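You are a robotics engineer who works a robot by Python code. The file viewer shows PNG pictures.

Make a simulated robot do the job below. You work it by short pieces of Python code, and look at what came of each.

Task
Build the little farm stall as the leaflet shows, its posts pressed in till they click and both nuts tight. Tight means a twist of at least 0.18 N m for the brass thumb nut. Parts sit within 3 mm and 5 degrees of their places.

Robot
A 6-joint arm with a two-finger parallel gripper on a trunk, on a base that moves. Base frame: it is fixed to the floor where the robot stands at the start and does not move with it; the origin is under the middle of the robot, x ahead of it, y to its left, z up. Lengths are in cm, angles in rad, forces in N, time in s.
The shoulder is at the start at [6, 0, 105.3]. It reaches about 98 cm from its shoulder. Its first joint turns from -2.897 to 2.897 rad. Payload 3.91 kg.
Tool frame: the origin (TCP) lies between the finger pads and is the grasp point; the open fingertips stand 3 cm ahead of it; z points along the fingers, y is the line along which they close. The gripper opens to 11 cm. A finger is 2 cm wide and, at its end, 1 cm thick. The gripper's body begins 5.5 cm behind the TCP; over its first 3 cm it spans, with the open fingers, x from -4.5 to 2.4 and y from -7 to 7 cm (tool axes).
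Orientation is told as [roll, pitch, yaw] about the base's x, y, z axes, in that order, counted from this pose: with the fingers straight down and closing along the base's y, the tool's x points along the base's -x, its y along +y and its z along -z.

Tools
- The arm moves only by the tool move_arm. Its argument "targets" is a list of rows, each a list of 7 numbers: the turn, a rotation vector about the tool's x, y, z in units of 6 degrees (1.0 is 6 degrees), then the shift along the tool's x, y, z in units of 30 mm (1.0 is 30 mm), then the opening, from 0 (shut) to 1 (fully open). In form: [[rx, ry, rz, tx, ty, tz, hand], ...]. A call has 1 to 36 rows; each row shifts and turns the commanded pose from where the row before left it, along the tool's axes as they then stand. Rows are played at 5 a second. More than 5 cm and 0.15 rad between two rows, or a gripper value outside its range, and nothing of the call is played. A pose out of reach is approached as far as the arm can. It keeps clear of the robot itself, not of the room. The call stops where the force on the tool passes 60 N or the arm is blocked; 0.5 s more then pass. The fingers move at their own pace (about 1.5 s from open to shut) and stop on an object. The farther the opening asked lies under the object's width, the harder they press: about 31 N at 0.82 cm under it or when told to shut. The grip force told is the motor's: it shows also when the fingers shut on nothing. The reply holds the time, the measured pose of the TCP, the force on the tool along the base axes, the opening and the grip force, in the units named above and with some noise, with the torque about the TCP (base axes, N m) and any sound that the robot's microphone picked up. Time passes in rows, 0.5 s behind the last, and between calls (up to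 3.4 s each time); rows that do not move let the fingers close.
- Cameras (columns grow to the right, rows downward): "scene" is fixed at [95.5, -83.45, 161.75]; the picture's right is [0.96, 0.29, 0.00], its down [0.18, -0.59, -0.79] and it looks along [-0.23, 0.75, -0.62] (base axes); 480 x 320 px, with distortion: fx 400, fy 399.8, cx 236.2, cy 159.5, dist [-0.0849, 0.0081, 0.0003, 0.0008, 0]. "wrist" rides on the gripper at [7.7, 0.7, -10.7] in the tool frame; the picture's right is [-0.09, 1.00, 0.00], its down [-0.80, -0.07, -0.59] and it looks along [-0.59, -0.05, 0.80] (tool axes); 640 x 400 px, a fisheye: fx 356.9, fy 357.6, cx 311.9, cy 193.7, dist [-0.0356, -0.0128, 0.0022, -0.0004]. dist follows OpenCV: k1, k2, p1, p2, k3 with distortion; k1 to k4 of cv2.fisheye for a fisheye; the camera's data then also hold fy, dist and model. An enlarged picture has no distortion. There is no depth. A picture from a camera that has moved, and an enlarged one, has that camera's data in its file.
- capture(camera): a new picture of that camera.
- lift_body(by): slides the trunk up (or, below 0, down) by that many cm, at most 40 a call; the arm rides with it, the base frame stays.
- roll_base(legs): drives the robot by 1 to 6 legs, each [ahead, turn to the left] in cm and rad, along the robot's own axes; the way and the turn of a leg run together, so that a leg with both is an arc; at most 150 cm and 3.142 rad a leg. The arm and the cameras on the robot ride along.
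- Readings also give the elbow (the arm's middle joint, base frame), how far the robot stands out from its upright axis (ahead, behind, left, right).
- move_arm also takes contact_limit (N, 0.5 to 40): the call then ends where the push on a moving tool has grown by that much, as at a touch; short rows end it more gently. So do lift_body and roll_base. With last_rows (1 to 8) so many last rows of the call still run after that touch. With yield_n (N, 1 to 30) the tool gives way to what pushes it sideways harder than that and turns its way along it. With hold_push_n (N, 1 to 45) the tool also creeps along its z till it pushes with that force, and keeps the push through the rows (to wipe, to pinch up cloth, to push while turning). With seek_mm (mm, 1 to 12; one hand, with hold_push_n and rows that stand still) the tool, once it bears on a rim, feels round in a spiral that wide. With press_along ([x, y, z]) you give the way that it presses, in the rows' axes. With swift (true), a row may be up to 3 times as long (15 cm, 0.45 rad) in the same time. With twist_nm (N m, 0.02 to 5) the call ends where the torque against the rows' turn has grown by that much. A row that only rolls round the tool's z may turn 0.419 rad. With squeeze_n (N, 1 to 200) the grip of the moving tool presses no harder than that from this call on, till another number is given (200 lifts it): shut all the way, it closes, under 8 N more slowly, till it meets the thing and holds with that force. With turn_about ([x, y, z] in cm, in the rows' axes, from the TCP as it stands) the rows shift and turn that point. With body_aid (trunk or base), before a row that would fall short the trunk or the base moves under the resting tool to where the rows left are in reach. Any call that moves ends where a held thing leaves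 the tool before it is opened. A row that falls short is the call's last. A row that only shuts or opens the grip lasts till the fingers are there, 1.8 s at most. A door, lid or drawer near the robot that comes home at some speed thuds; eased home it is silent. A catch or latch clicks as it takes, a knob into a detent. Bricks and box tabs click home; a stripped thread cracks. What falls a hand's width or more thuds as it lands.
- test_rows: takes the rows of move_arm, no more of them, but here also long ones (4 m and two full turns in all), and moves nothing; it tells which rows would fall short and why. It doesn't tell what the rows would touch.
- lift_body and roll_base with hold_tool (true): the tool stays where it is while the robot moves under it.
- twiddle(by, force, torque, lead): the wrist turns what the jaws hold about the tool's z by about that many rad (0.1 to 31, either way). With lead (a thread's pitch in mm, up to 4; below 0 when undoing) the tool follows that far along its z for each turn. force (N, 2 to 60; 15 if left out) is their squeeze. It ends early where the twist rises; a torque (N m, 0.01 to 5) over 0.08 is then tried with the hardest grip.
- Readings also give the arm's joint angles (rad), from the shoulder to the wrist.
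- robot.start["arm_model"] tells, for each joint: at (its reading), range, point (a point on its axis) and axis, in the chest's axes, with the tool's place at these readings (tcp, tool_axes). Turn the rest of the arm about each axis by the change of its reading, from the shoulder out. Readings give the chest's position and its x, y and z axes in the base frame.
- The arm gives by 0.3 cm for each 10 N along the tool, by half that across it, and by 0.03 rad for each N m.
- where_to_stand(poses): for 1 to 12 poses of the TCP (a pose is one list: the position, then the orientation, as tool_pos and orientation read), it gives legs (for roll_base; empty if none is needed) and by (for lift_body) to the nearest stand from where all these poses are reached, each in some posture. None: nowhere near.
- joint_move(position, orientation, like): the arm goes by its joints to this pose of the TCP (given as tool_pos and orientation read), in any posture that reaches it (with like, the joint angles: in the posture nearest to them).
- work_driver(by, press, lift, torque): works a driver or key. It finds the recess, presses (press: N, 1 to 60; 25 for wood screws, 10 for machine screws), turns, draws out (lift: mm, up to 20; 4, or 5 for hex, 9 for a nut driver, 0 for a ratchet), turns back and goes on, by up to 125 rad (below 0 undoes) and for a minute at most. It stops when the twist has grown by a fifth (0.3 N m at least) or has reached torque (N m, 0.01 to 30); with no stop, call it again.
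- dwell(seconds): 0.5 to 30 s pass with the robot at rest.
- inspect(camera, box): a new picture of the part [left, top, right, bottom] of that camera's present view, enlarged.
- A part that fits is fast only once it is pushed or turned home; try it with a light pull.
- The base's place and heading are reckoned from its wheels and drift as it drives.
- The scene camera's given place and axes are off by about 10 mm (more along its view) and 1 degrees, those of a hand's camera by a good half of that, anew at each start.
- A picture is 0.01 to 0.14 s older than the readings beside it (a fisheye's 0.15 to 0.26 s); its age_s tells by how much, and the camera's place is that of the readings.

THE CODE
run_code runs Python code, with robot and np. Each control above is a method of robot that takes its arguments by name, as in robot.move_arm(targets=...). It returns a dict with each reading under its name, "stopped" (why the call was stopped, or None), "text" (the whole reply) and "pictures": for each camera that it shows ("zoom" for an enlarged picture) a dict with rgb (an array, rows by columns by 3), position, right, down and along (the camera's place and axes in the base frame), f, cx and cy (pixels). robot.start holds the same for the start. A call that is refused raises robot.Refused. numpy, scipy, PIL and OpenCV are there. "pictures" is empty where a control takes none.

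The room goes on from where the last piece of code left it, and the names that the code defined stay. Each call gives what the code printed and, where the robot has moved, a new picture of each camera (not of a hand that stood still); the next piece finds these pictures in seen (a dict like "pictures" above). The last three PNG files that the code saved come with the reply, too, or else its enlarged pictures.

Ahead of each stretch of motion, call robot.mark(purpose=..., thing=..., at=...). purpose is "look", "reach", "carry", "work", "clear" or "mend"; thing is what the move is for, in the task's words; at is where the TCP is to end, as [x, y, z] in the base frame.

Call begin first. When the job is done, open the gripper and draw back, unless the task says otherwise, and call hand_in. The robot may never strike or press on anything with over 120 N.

Request:
begin()

```text
The code runs in /workdir/runs/start0.
t: 0.0
tool_pos: [44.7, -20.55, 104.42]
orientation: [-0.001, 0.0, 0.0]
contact_force: [-0.2, -0.5, -0.5]
ft_torque: [-0.01, -0.03, 0.01]
grip_width: 11.0
finger_force: 0.0
joint angles: [0.487, 0.204, 0.0, 1.998, 0.0, 0.939, -0.487]
elbow: [16.48, -5.52, 143.48]
trunk travel left (down, up): [-47.8, 13.2]
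robot x, y, heading: [0.19, -0.21, -0.003]
stands out: [50.5, 26.0, 27.2, 27.6]
chest position: [-0.01, 0.11, 105.28]
chest axes: [[1.0, 0.0, -0.0001], [0.0, 1.0, 0.0], [0.0001, 0.0, 1.0]]
at 0 s; pictures: scene, wrist
```

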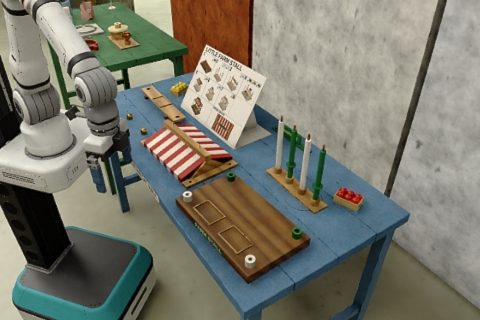

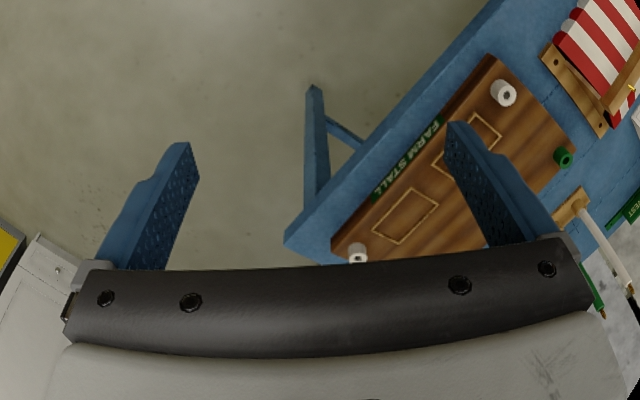

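```python
print(robot.start.keys())
print(robot.start['arm_model'])
for k,v in robot.start['pictures'].items():
    print(k,{a:b for a,b in v.items() if a!='rgb'})
r=robot.inspect(camera='scene',box=[175,40,275,150])
print(r['text'])
z=r['pictures']['zoom'];print({a:b for a,b in z.items() if a!='rgb'},z['rgb'].shape)
```

```text
dict_keys(['stopped', 'text', 't', 'tool_pos', 'orientation', 'contact_force', 'ft_torque', 'grip_width', 'finger_force', 'joint angles', 'elbow', 'trunk travel left (down, up)', 'robot x, y, heading', 'stands out', 'chest position', 'chest axes', 'pictures', 'arm_model'])
{'at': [0.48747, 0.20438, 0.0, 1.99805, 0.0, 0.93916, -0.48747], 'range': [[-2.86234, 2.86234], [-1.46608, 2.05949], [0.0, 0.0], [0.03491, 2.56563], [-2.86234, 2.86234], [-2.00713, 2.00713], [-3.00197, 3.00197]], 'point': [[5.99, 0.0, -15.98], [5.99, 0.0, 0.02], [8.14, -1.14, 11.77], [16.43, -5.54, 38.42], [26.85, -11.06, 34.48], [44.79, -20.57, 19.62], [44.79, -20.57, 12.62]], 'axis': [[0.0001, 0.0, -1.0], [0.4683, 0.8836, 0.0], [0.0, 0.0, 0.0], [0.4683, 0.8836, 0.0], [0.7132, -0.378, -0.5904], [0.4683, 0.8836, 0.0], [0.0001, -0.0001, -1.0]], 'slides': [False, False, False, False, False, False, False], 'tcp': [44.79, -20.57, -0.88], 'tool_axes': [[-1.0, -0.0001, -0.0001], [-0.0001, 1.0, -0.0001], [0.0001, -0.0001, -1.0]]}
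scene {'position': array([ 95.5 , -83.45, 161.75]), 'right': array([0.9562, 0.2926, 0.    ]), 'down': array([ 0.18  , -0.5883, -0.7883]), 'along': array([-0.2307,  0.7538, -0.6152]), 'f': 400.0, 'cx': 236.2, 'cy': 159.5, 'fy': 399.8, 'dist': array([-0.0849,  0.0081,  0.0003,  0.0008,  0.    ]), 'model': 'radial', 'age_s': 0.032}
wrist {'position': array([ 37.08, -19.86, 115.02]), 'right': array([ 8.720e-02,  9.962e-01, -1.000e-04]), 'down': array([ 0.8014, -0.0701,  0.5939]), 'along': array([ 0.5916, -0.0518, -0.8046]), 'f': 356.9, 'cx': 311.9, 'cy': 193.7, 'fy': 357.6, 'dist': array([-0.0356, -0.0128,  0.0022, -0.0004]), 'model': 'fisheye', 'age_s': 0.203}
2.88 times; it has an f, cx and cy of its own
{'position': array([ 95.5 , -83.45, 161.75]), 'right': array([0.9562, 0.2926, 0.    ]), 'down': array([ 0.18  , -0.5883, -0.7883]), 'along': array([-0.2307,  0.7538, -0.6152]), 'f': 1150.7, 'cx': 272.6, 'cy': 347.3, 'age_s': 0.032} (320, 480, 3)
at 0 s; pictures: 002_zoom.png
```

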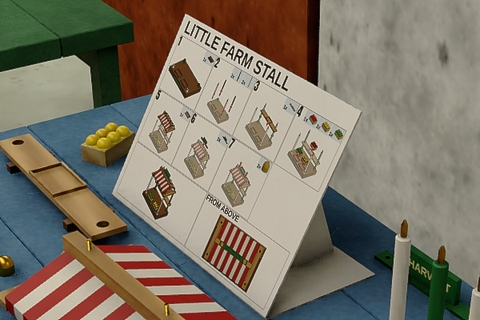

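```python
from PIL import Image
import cv2
def zoom(cam,box,name=None,scale=2):
    r=robot.inspect(camera=cam,box=box)
    z=r['pictures']['zoom']
    if name:
        im=Image.fromarray(z['rgb']); im=im.resize((int(im.width*scale),int(im.height*scale)),Image.LANCZOS); im.save(name)
    return z
z1=zoom('scene',[190,50,235,80],'a.png')
z2=zoom('scene',[217,68,262,104],'b.png')
z3=zoom('scene',[185,73,235,115],'c.png')
```

```text
at 0 s; pictures: a.png, b.png, c.png
```

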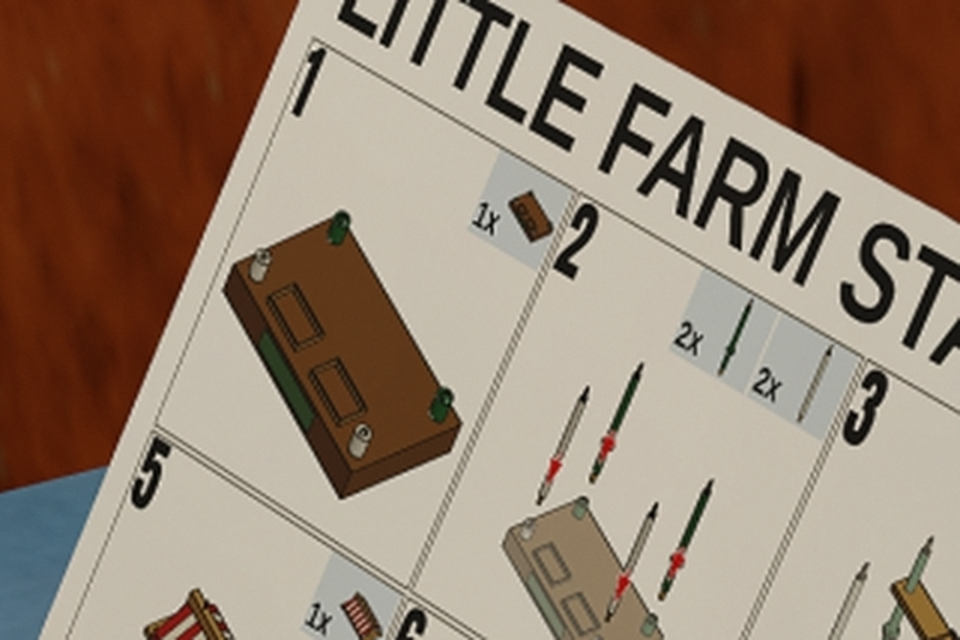

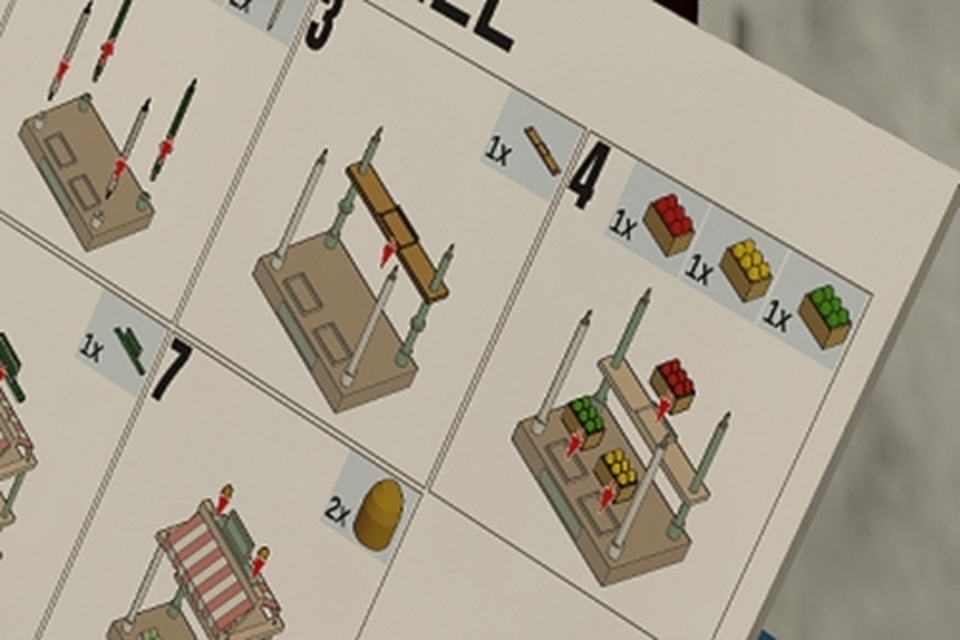

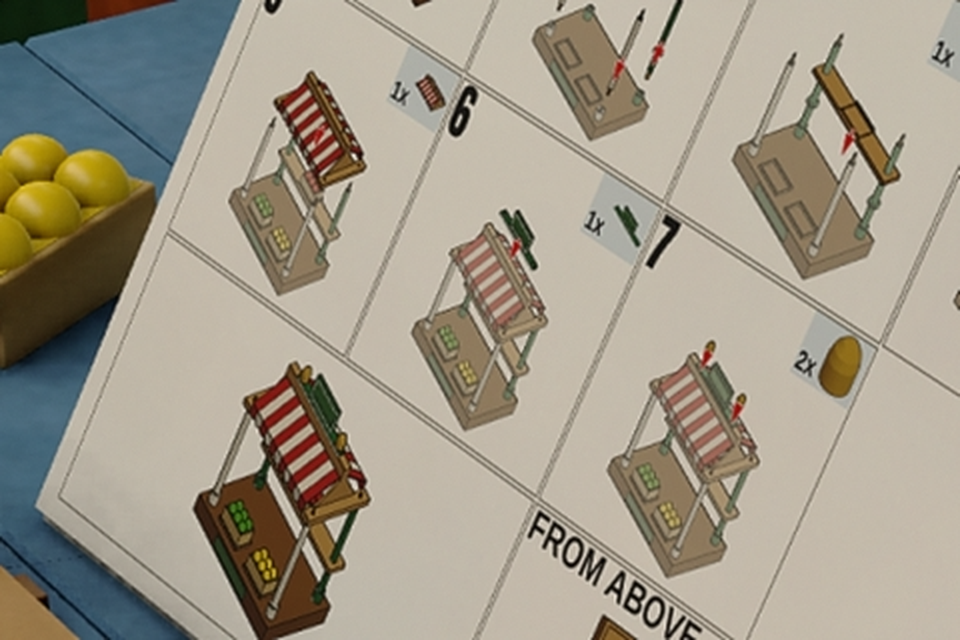

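```python
z4=zoom('scene',[110,75,230,155],'a.png')
z5=zoom('scene',[255,110,375,220],'b.png')
z6=zoom('scene',[165,165,325,285],'c.png')
```

```text
at 0 s; pictures: a.png, b.png, c.png
```

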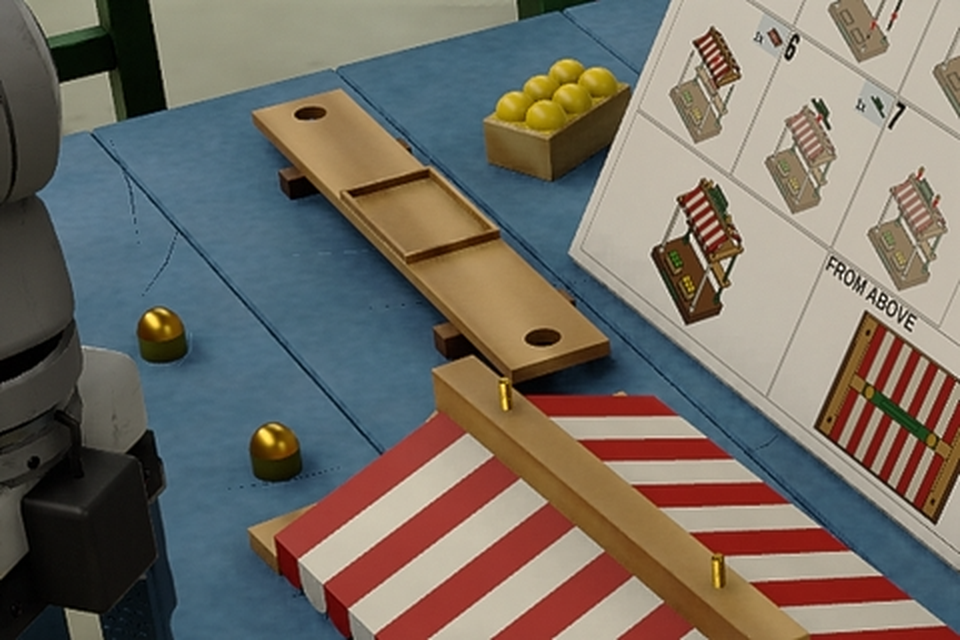

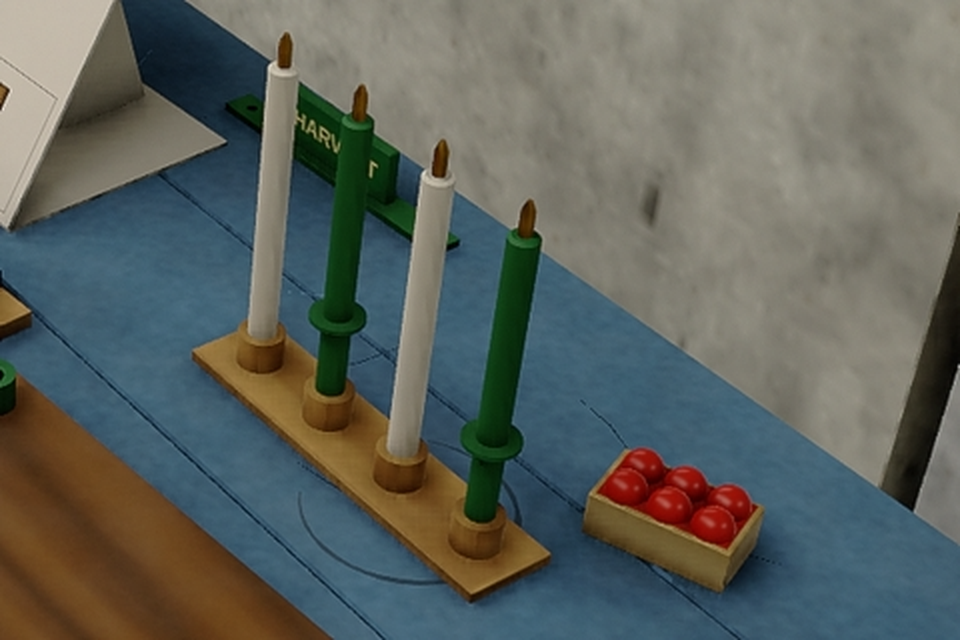

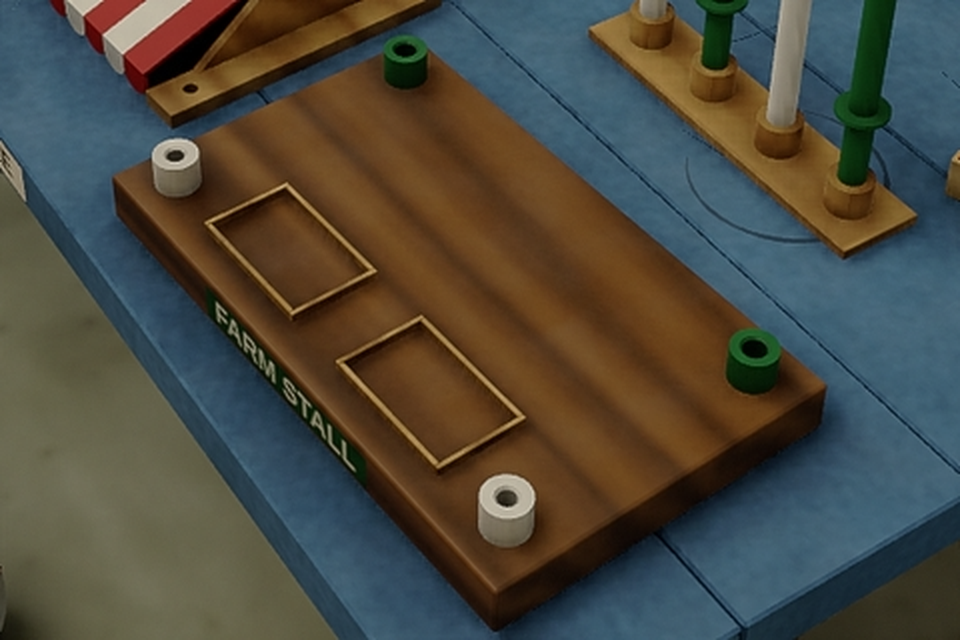

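```python
z7=zoom('scene',[60,70,200,200],'a.png')
z8=zoom('scene',[130,110,250,200],'b.png')
z9=zoom('scene',[203,105,263,150],'c.png')
```

```text
at 0 s; pictures: a.png, b.png, c.png
```

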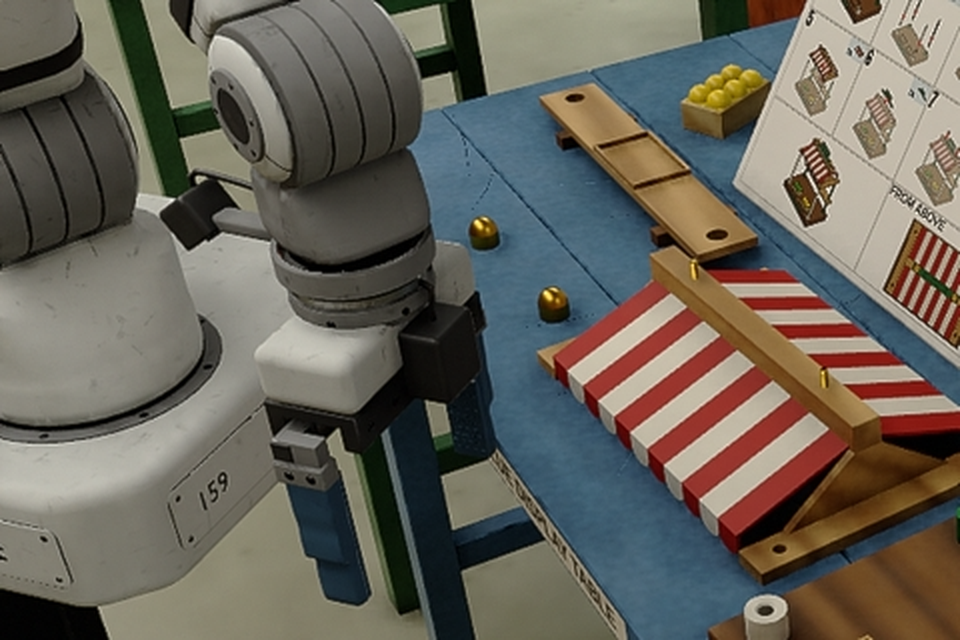

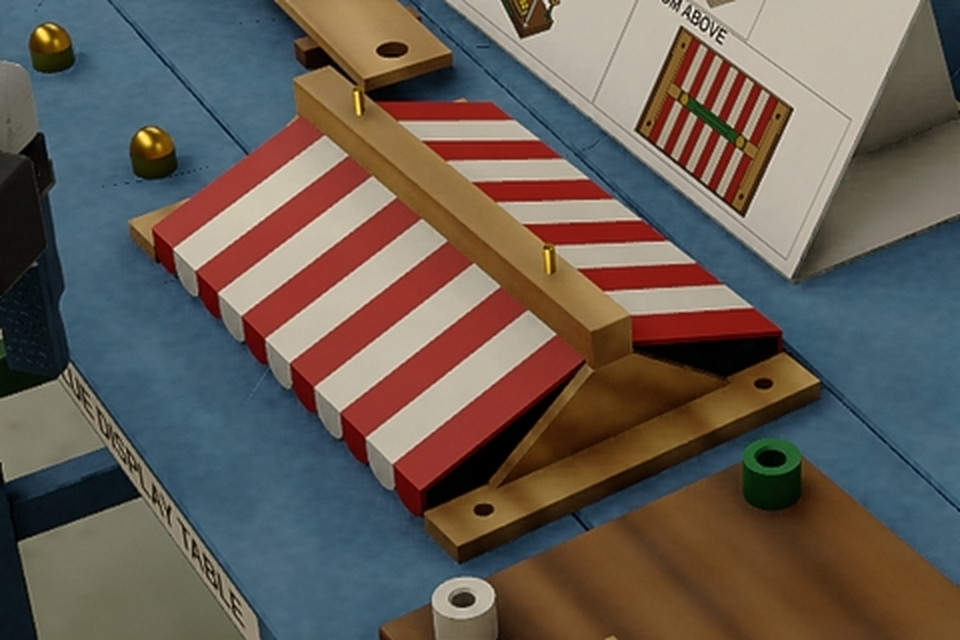

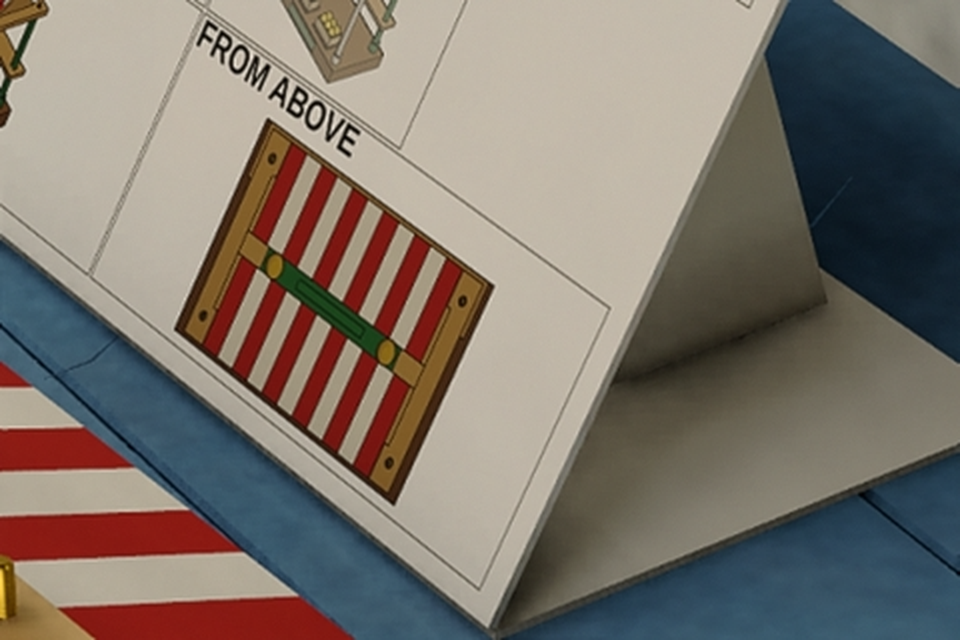

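```python
w1=zoom('wrist',[440,0,640,200],'a.png',1.5)
w2=zoom('wrist',[300,130,500,280],'b.png',1.5)
w3=zoom('wrist',[520,130,640,330],'c.png',1.5)
for w in (w1,w2,w3): print({a:b for a,b in w.items() if a!='rgb'},w['rgb'].shape)
```

```text
{'position': array([ 37.08, -19.86, 115.02]), 'right': array([ 8.720e-02,  9.962e-01, -1.000e-04]), 'down': array([ 0.8014, -0.0701,  0.5939]), 'along': array([ 0.5916, -0.0518, -0.8046]), 'f': 294.7, 'cx': 7.8, 'cy': 631.8, 'age_s': 0.203} (640, 640, 3)
{'position': array([ 37.08, -19.86, 115.02]), 'right': array([ 8.720e-02,  9.962e-01, -1.000e-04]), 'down': array([ 0.8014, -0.0701,  0.5939]), 'along': array([ 0.5916, -0.0518, -0.8046]), 'f': 1000.3, 'cx': 33.8, 'cy': 282.3, 'age_s': 0.203} (640, 640, 3)
{'position': array([ 37.08, -19.86, 115.02]), 'right': array([ 8.720e-02,  9.962e-01, -1.000e-04]), 'down': array([ 0.8014, -0.0701,  0.5939]), 'along': array([ 0.5916, -0.0518, -0.8046]), 'f': 672.5, 'cx': -448.9, 'cy': 190.6, 'age_s': 0.203} (640, 640, 3)
at 0 s; pictures: a.png, b.png, c.png
```

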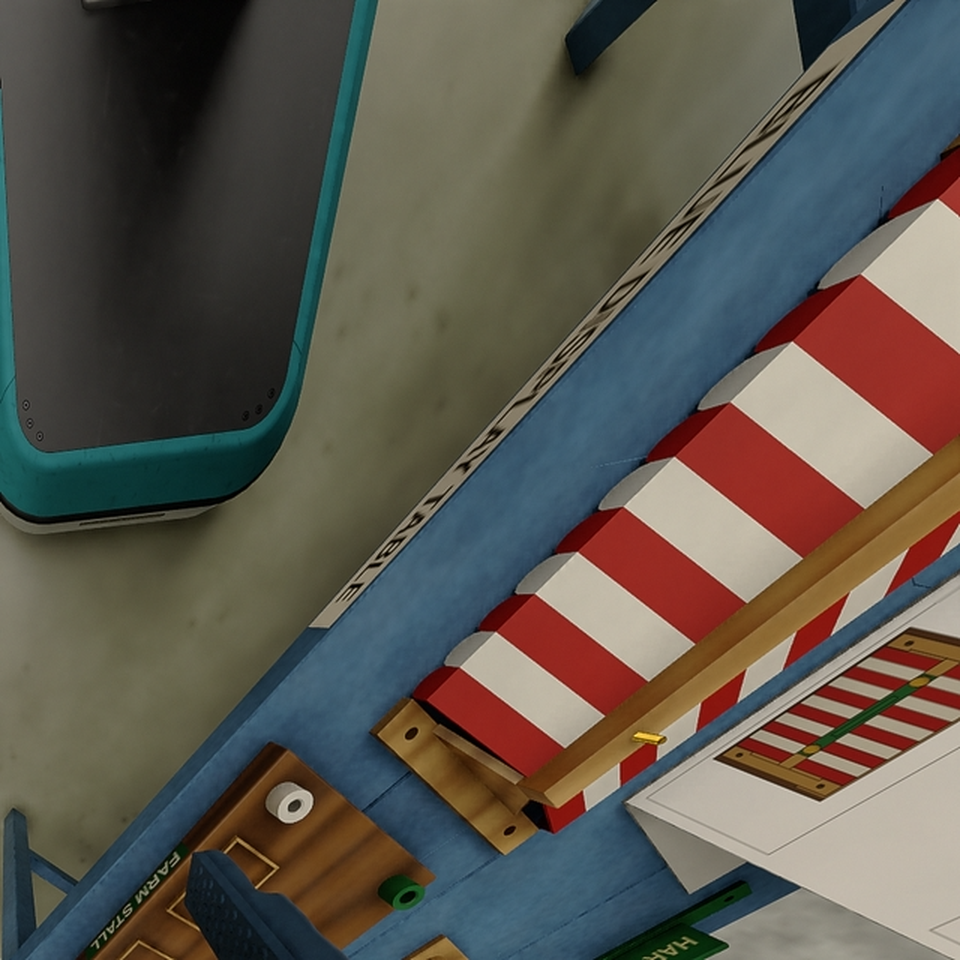

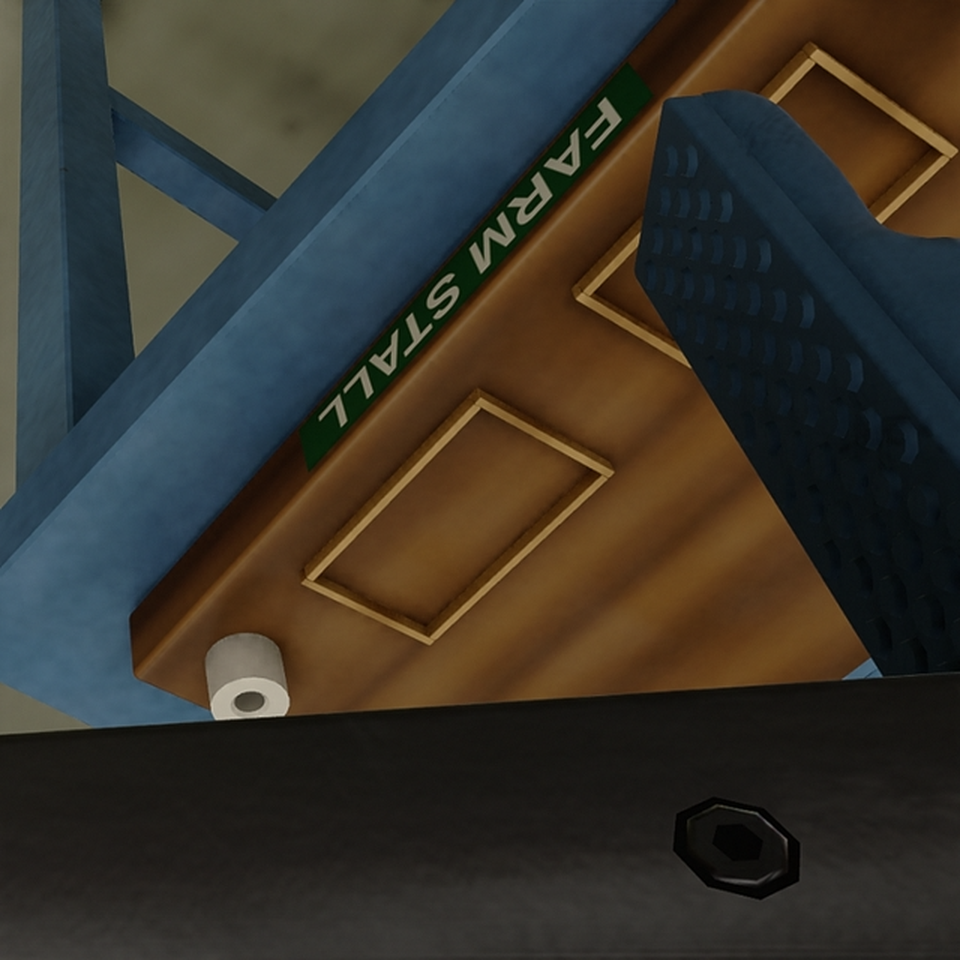

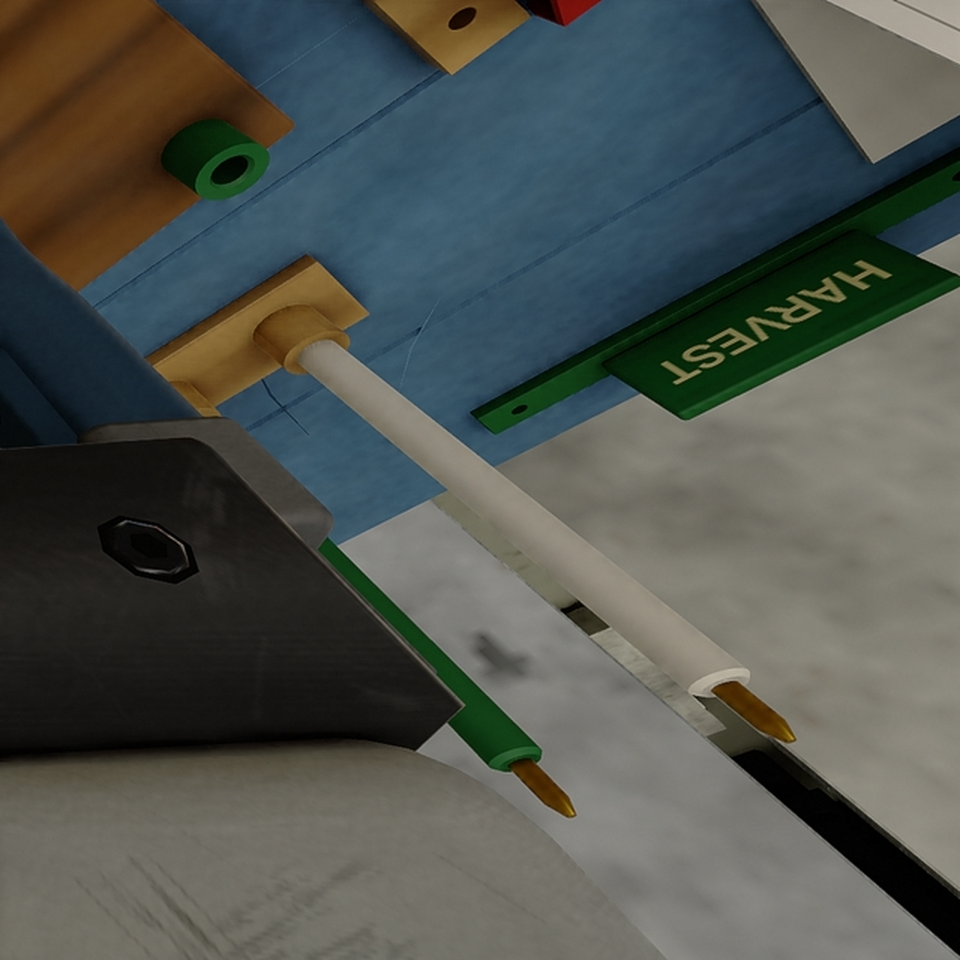

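```python
def ray(z,u,v,s=1):
    # u,v in picture scaled by s
    u=(u+0.5)/s-0.5; v=(v+0.5)/s-0.5
    if 'dist' in z and z.get('model')=='fisheye':
        K=np.array([[z['f'],0,z['cx']],[0,z['fy'],z['cy']],[0,0,1]])
        p=cv2.fisheye.undistortPoints(np.array([[[u,v]]],float),K,np.array(z['dist'],float))[0,0]
    elif 'dist' in z:
        K=np.array([[z['f'],0,z['cx']],[0,z['fy'],z['cy']],[0,0,1]])
        p=cv2.undistortPoints(np.array([[[u,v]]],float),K,np.array(z['dist'],float))[0,0]
    else:
        p=[(u-z['cx'])/z['f'],(v-z['cy'])/z['f']]
    d=p[0]*z['right']+p[1]*z['down']+z['along']
    return np.array(z['position'],float),d/np.linalg.norm(d)
def tri(*rays):
    A=np.zeros((3,3));b=np.zeros(3)
    for o,d in rays:
        M=np.eye(3)-np.outer(d,d);A+=M;b+=M@o
    p=np.linalg.solve(A,b)
    e=[np.linalg.norm(np.cross(p-o,d)) for o,d in rays]
    return p,np.array(e)
def onz(r,h):
    o,d=r;return o+d*(h-o[2])/d[2]
def proj(z,P,s=1):
    d=np.array(P,float)-z['position']
    x,y,w=d@z['right'],d@z['down'],d@z['along']
    if 'dist' in z and z.get('model')=='fisheye':
        r=np.hypot(x,y);th=np.arctan2(r,w);k=z['dist']
        td=th*(1+k[0]*th**2+k[1]*th**4+k[2]*th**6+k[3]*th**8)
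        u=z['cx']+z['f']*td*x/r;v=z['cy']+z['fy']*td*y/r
    elif 'dist' in z:
        x/=w;y/=w;r2=x*x+y*y;k=z['dist'];c=1+k[0]*r2+k[1]*r2*r2
        u=z['cx']+z['f']*(x*c+2*k[2]*x*y+k[3]*(r2+2*x*x));v=z['cy']+z['fy']*(y*c+k[2]*(r2+2*y*y)+2*k[3]*x*y)
    else:
        u=z['cx']+z['f']*x/w;v=z['cy']+z['f']*y/w
    return np.array([(u+.5)*s-.5,(v+.5)*s-.5])
np.set_printoptions(precision=3,suppress=True,linewidth=150)
print('white L',tri(ray(z6,176,155,2),ray(w1,293,805,1.5)))
print('white R',tri(ray(z6,506,498,2),ray(w2,249,700,1.5)))
print('green L',tri(ray(z6,405,50,2),ray(w3,232,170,1.5)))
print('post1 tip',tri(ray(z5,287,33,2),ray(w3,793,740,1.5)))
print('post2 tip',tri(ray(z5,362,85,2),ray(w3,574,815,1.5)))
print('rack corner',tri(ray(z5,192,351,2),ray(w3,311,256,1.5)))
print('frame corner',tri(ray(z6,337,362,2),ray(w2,479,393,1.5)))
print('frame corner',tri(ray(z6,439,468,2),ray(w2,303,581,1.5)))
print('frame corner',tri(ray(z6,525,418,2),ray(w2,431,644,1.5)))
print('frame corner',tri(ray(z6,422,316,2),ray(w2,613,472,1.5)))
print('leaflet foot',tri(ray(z5,226,143,2),ray(w3,873,162,1.5)))
print('roof hole',tri(ray(z8,484,510,2),ray(w1,412,733,1.5)))
print('roof hole',tri(ray(z8,764,384,2),ray(w3,462,18,1.5)))
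print('stud',tri(ray(z8,549,246,2),ray(w1,660,740,1.5)))
w4=zoom('wrist',[600,0,640,60],'a.png',1.5)
z10=zoom('scene',[0,0,480,320],'b.png',2)
```

```text
white L (array([52.665,  4.128, 73.409]), array([1.123, 1.123]))
white R (array([ 79.455, -16.694,  75.05 ]), array([0.828, 0.828]))
green L (array([63.105, 17.622, 74.301]), array([1.562, 1.562]))
post1 tip (array([76.731, 29.055, 94.025]), array([1.656, 1.656]))
post2 tip (array([81.892, 24.804, 94.048]), array([1.593, 1.593]))
rack corner (array([72.649, 29.512, 68.973]), array([1.504, 1.504]))
frame corner (array([67.504, -8.553, 72.671]), array([0.897, 0.897]))
frame corner (array([ 75.225, -14.464,  73.22 ]), array([0.83, 0.83]))
frame corner (array([78.683, -9.709, 73.31 ]), array([1.006, 1.006]))
frame corner (array([71.044, -3.83 , 72.936]), array([1.081, 1.081]))
leaflet foot (array([68.955, 53.879, 69.089]), array([2.002, 2.002]))
roof hole (array([48.477, 15.977, 68.38 ]), array([1.487, 1.487]))
roof hole (array([58.945, 29.09 , 69.414]), array([1.717, 1.717]))
stud (array([48.285, 26.014, 78.37 ]), array([1.721, 1.721]))
at 0 s; pictures: a.png, b.png
```

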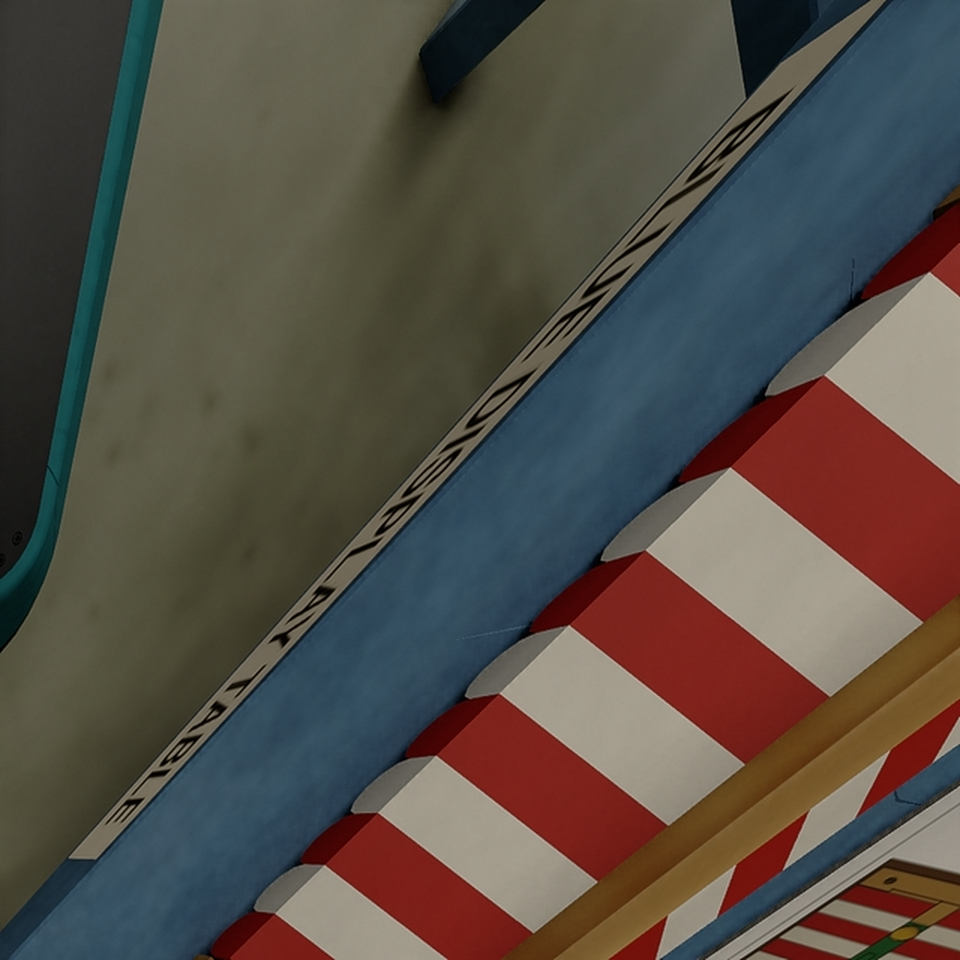

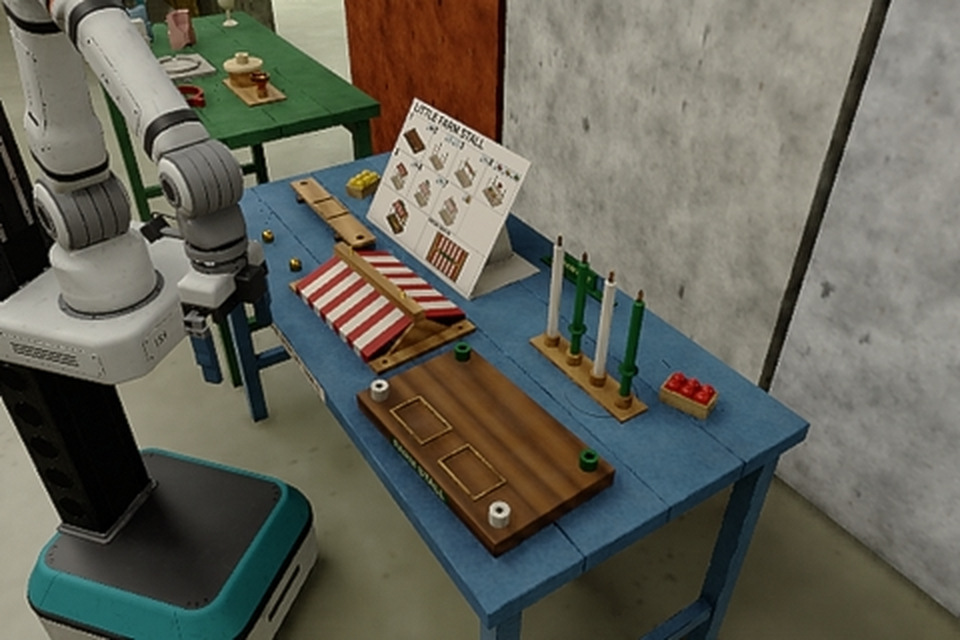

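```python
zf=zoom('scene',[80,125,150,200],'a.png',2.5)
wl=zoom('wrist',[110,130,230,270],'b.png',1.5)
wr=zoom('wrist',[425,105,545,245],'c.png',1.5)
from scipy.spatial.transform import Rotation as Rot
R0=np.diag([-1.,1,-1])
def Rof(o): return Rot.from_euler('xyz',o).as_matrix()@R0
p0=np.array(robot.start['tool_pos']);Rs=Rof(robot.start['orientation'])
for sy in(-1,1):
  for sx in(-1,1):
    for yy in (5.5,6.5):
      P=p0+Rs@np.array([sx*1,sy*yy,3])
      print(sx,sy*yy,proj(zf,P,2.5),proj(wl if sy<0 else wr,P,1.5))
print(robot.start['tool_pos'],robot.start['orientation'],robot.start['joint angles'])
```

```text
-1 -5.5 [478.252 589.007] [723.892 340.946]
-1 -6.5 [453.095 617.916] [598.046 350.324]
1 -5.5 [398.299 571.529] [645.22  110.875]
1 -6.5 [372.611 600.148] [509.858 121.752]
-1 5.5 [729.965 299.755] [ 43.863 422.267]
-1 6.5 [750.796 275.818] [172.236 412.701]
1 5.5 [655.452 285.045] [ 76.689 188.233]
1 6.5 [676.742 261.326] [215.606 177.07 ]
[44.7, -20.55, 104.42] [-0.001, 0.0, 0.0] [0.487, 0.204, 0.0, 1.998, 0.0, 0.939, -0.487]
at 0 s; pictures: a.png, b.png, c.png
```

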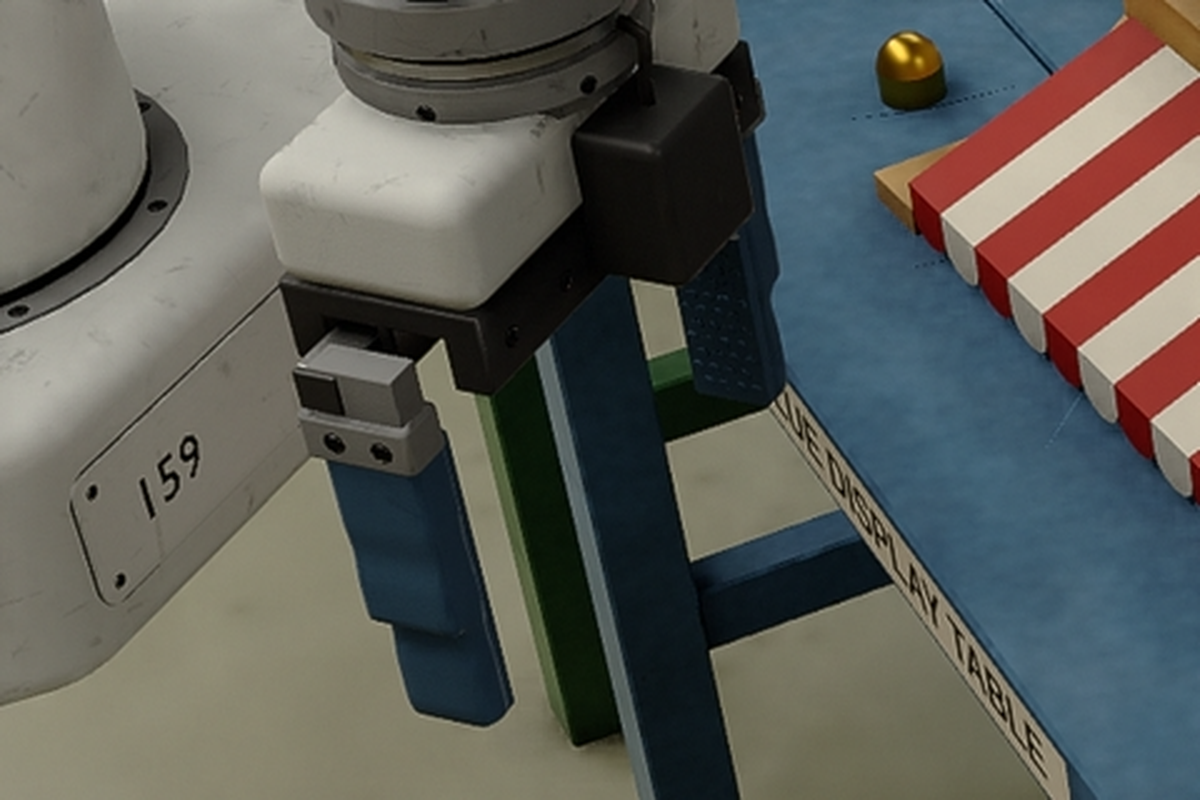

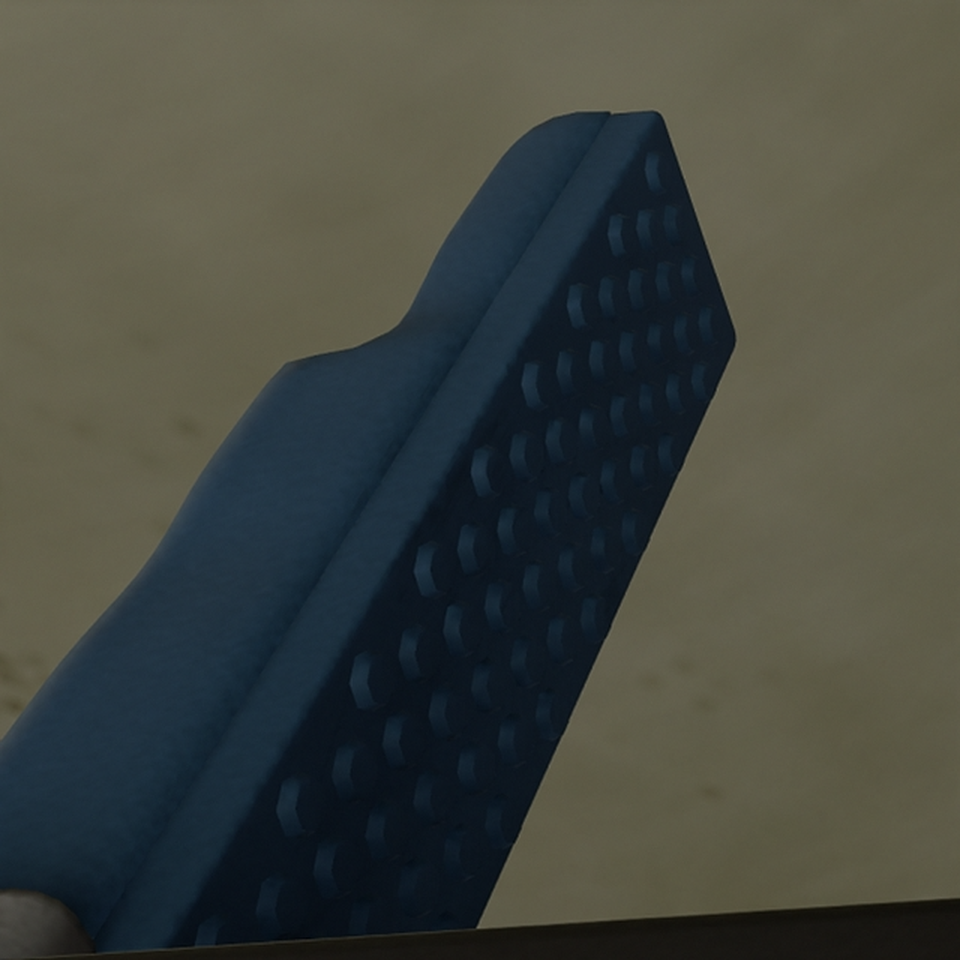

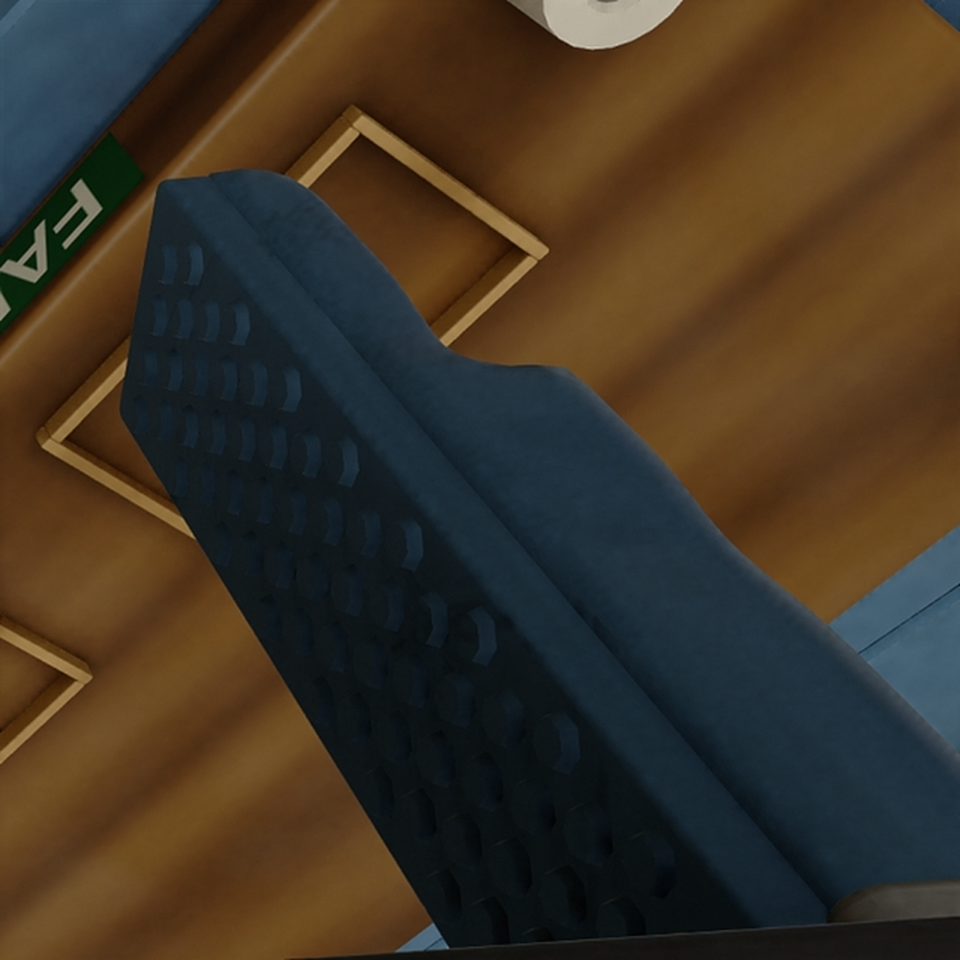

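```python
for i in range(2):
    r=robot.capture(camera='wrist');print(r['text'],r['pictures']['wrist']['position'],r.keys())
from scipy.optimize import least_squares
def camR(z):
    M=np.array([z['right'],z['down'],z['along']]).T
    U,_,V=np.linalg.svd(M);return U@V
W0=robot.start['pictures']['wrist']
MR=R0.T@camR(W0)   # nominal mount rotation (tool<-cam)
Mp=R0.T@(W0['position']-np.array([44.79,-20.57,105.28-0.88]))
print(MR,Mp)
OBS=[]  # (kind,stand,campos,camR,dir_in_cam,name,sigma)
def kind(z): return 'scene' if np.allclose(z['position'],[95.5,-83.45,161.75],atol=3) else 'wrist'
def add(z,name,u,v,s=1,sig=None,stand=0):
    o,d=ray(z,u,v,s);R=camR(z)
    k=kind(z)
    OBS.append((k,stand,o,R,R.T@d,name,sig or (0.0006 if k=='scene' else 0.0015)))
for n,a,b in [('wL',(z6,176,155),(w1,293,805)),('wR',(z6,506,498),(w2,249,700)),('gL',(z6,405,50),(w3,232,170)),
 ('p1',(z5,287,33),(w3,793,740)),('p2',(z5,362,85),(w3,574,815)),('rackc',(z5,192,351),(w3,311,256)),
 ('fR1',(z6,337,362),(w2,479,393)),('fR2',(z6,439,468),(w2,303,581)),('fR3',(z6,525,418),(w2,431,644)),('fR4',(z6,422,316),(w2,613,472)),
 ('leaf',(z5,226,143),(w3,873,162)),('rhFR',(z8,484,510),(w1,412,733)),('rhBR',(z8,764,384),(w3,462,18)),('studR',(z8,549,246),(w1,660,740))]:
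    add(a[0],n,a[1],a[2],2);add(b[0],n,b[1],b[2],1.5)
add(z6,'fL1',205,222,2);add(wr,'fL1',356,110,1.5)
add(z6,'fL4',288,183,2);add(wr,'fL4',549,251,1.5)
add(z6,'fL2',293,316,2);add(wr,'fL2',38,440,1.5)
# points fixed in tool frame
TOBS=[]
def addT(z,Pt,u,v,s,sig,tool=None,stand=0):
    o,d=ray(z,u,v,s);R=camR(z)
    TOBS.append((kind(z),stand,o,R,R.T@d,np.array(Pt,float),sig,tool))
addT(wl,[1,-5.5,3],660,108,1.5,.004);addT(wl,[-1,-5.5,3],738,340,1.5,.004)
addT(wr,[1,5.5,3],157,179,1.5,.004);addT(wr,[-1,5.5,3],119,413,1.5,.004)
T0=(np.array([44.78,-20.55,104.40]),R0)
addT(zf,[-1,-5.5,3],515,702,2.5,.0012,T0);addT(zf,[1,5.5,3],696,393,2.5,.0012,T0);addT(zf,[-1,5.5,3],770,407,2.5,.0012,T0)
def wristpose(o,R,x):
    # true camera pose from nominal one
    Rt=R@MR.T
    return o+Rt@x[6:9], R@Rot.from_rotvec(x[9:12]).as_matrix()
def scenepose(o,R,x):
    return o+R@x[0:3], R@Rot.from_rotvec(x[3:6]).as_matrix()
NS=6
def standT(x,k):
    if k==0: return np.zeros(3),np.eye(3)
    a=x[12+3*(k-1):15+3*(k-1)]
    return np.array([a[0],a[1],0]),Rot.from_rotvec([0,0,a[2]]).as_matrix()
def campose(k,st,o,R,x):
    if k=='scene': return scenepose(o,R,x)
    o,R=wristpose(o,R,x);t,S=standT(x,st)
    return S@o+t,S@R
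def angres(o,R,d,P):
    q=R.T@(P-o);q/=np.linalg.norm(q);return np.cross(q,d)
CONS=[]
X=np.zeros(12+3*NS);PTS={}
def BA(verbose=True):
    global X,PTS
    names=sorted({o[5] for o in OBS})
    P0=[]
    for n in names:
        if n in PTS: P0.append(PTS[n]);continue
        rs=[]
        for k,st,o,R,d,nn,s in OBS:
            if nn==n:
                oo,RR=campose(k,st,o,R,X);rs.append((oo,RR@d))
        P0.append(tri(*rs)[0] if len(rs)>1 else onz(rs[0],72))
    nx=len(X)
    def f(y):
        x=y[:nx];P=dict(zip(names,y[nx:].reshape(-1,3)))
        r=[x[0:3]/[.8,.8,1.5],x[3:6]/.015,x[6:9]/.5,x[9:12]/.009,x[12:]/np.tile([2,2,.03],NS)]
        for k,st,o,R,d,n,s in OBS:
            r.append(angres(*campose(k,st,o,R,x),d,P[n])/s)
        for k,st,o,R,d,Pt,s,tool in TOBS:
            if k=='wrist':
                r.append(angres(Mp+x[6:9],MR@Rot.from_rotvec(x[9:12]).as_matrix(),d,Pt)/s)
            else:
                t,S=standT(x,st)
                r.append(angres(*scenepose(o,R,x),d,S@(tool[0]+tool[1]@Pt)+t)/s)
        for c in CONS: r.append(np.atleast_1d(c(P,x)))
        r.append((y[nx:]-np.ravel(P0))/100)
        return np.concatenate(r)
    s=least_squares(f,np.concatenate([X,np.ravel(P0)]),loss='soft_l1',f_scale=2)
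    X=s.x[:nx];PTS=dict(zip(names,s.x[nx:].reshape(-1,3)))
    sd=np.sqrt(np.diag(np.linalg.pinv(s.jac.T@s.jac)))
    if verbose:
        print('cost',s.cost,'scene',X[:6],'wrist',X[6:12],'sd',sd[:12],'stands',X[12:18])
        for i,n in enumerate(names):
            e=[round(float(np.linalg.norm(angres(*campose(k,st,o,R,X),d,PTS[n]))/sg),1) for k,st,o,R,d,nn,sg in OBS if nn==n]
            print(n,PTS[n],sd[nx+3*i:nx+3*i+3],e)
def samez(*ns,sig=.05):
    CONS.append(lambda P,x:np.array([(P[n][2]-P[ns[0]][2])/sig for n in ns[1:]]))
samez('wL','wR','gL');samez('p1','p2');samez('fR1','fR2','fR3','fR4','fL1','fL2','fL4');samez('rhFR','rhBR')
BA()
```

```text
taken [ 37.08 -19.86 115.02] dict_keys(['stopped', 'text', 'taken', 'pictures'])
taken [ 37.08 -19.86 115.02] dict_keys(['stopped', 'text', 'taken', 'pictures'])
[[-0.087 -0.801 -0.592]
 [ 0.996 -0.07  -0.052]
 [ 0.    -0.594  0.805]] [  7.71   0.71 -10.62]
cost 9.935313108022608 scene [-0.555 -0.665  0.721  0.017 -0.005  0.005] wrist [-0.331 -0.38   0.548 -0.004  0.001 -0.   ] sd [0.531 0.398 0.961 0.004 0.005 0.005 0.083 0.096 0.092 0.005 0.006 0.004] stands [-0. -0.  0. -0.  0.  0.]
fL1 [55.074 -1.146 76.005] [0.202 0.272 0.344] [0.9, 0.6]
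fL2 [62.526 -6.636 75.978] [0.246 0.242 0.343] [0.5, 0.7]
fL4 [58.581  3.517 76.004] [0.235 0.326 0.347] [0.6, 0.7]
fR1 [65.994 -9.158 75.993] [0.272 0.234 0.343] [0.6, 0.8]
fR2 [ 73.482 -14.571  75.996] [0.332 0.231 0.346] [0.2, 0.2]
fR3 [ 76.877 -10.014  75.999] [0.367 0.271 0.349] [0.5, 0.7]
fR4 [69.47  -4.561 75.998] [0.306 0.282 0.347] [0.3, 0.5]
gL [62.016 15.762 77.55 ] [0.284 0.471 0.352] [0.6, 0.6]
leaf [67.919 51.641 72.007] [0.448 1.045 0.609] [0.4, 0.6]
p1 [75.717 28.18  95.592] [0.401 0.573 0.311] [0.2, 0.2]
p2 [80.727 23.958 95.592] [0.432 0.538 0.311] [0.0, 0.0]
rackc [71.288 27.521 72.219] [0.398 0.671 0.511] [0.9, 1.2]
rhBR [58.092 26.567 73.117] [0.301 0.65  0.463] [0.5, 0.4]
rhFR [48.142 13.139 73.123] [0.22  0.471 0.461] [0.9, 1.0]
studR [47.937 23.653 81.59 ] [0.237 0.594 0.39 ] [0.7, 0.7]
wL [51.953  2.239 77.553] [0.188 0.301 0.346] [0.8, 0.6]
wR [ 77.617 -16.645  77.551] [0.365 0.235 0.346] [0.1, 0.1]
at 0 s; pictures: none, as the robot has not moved
```

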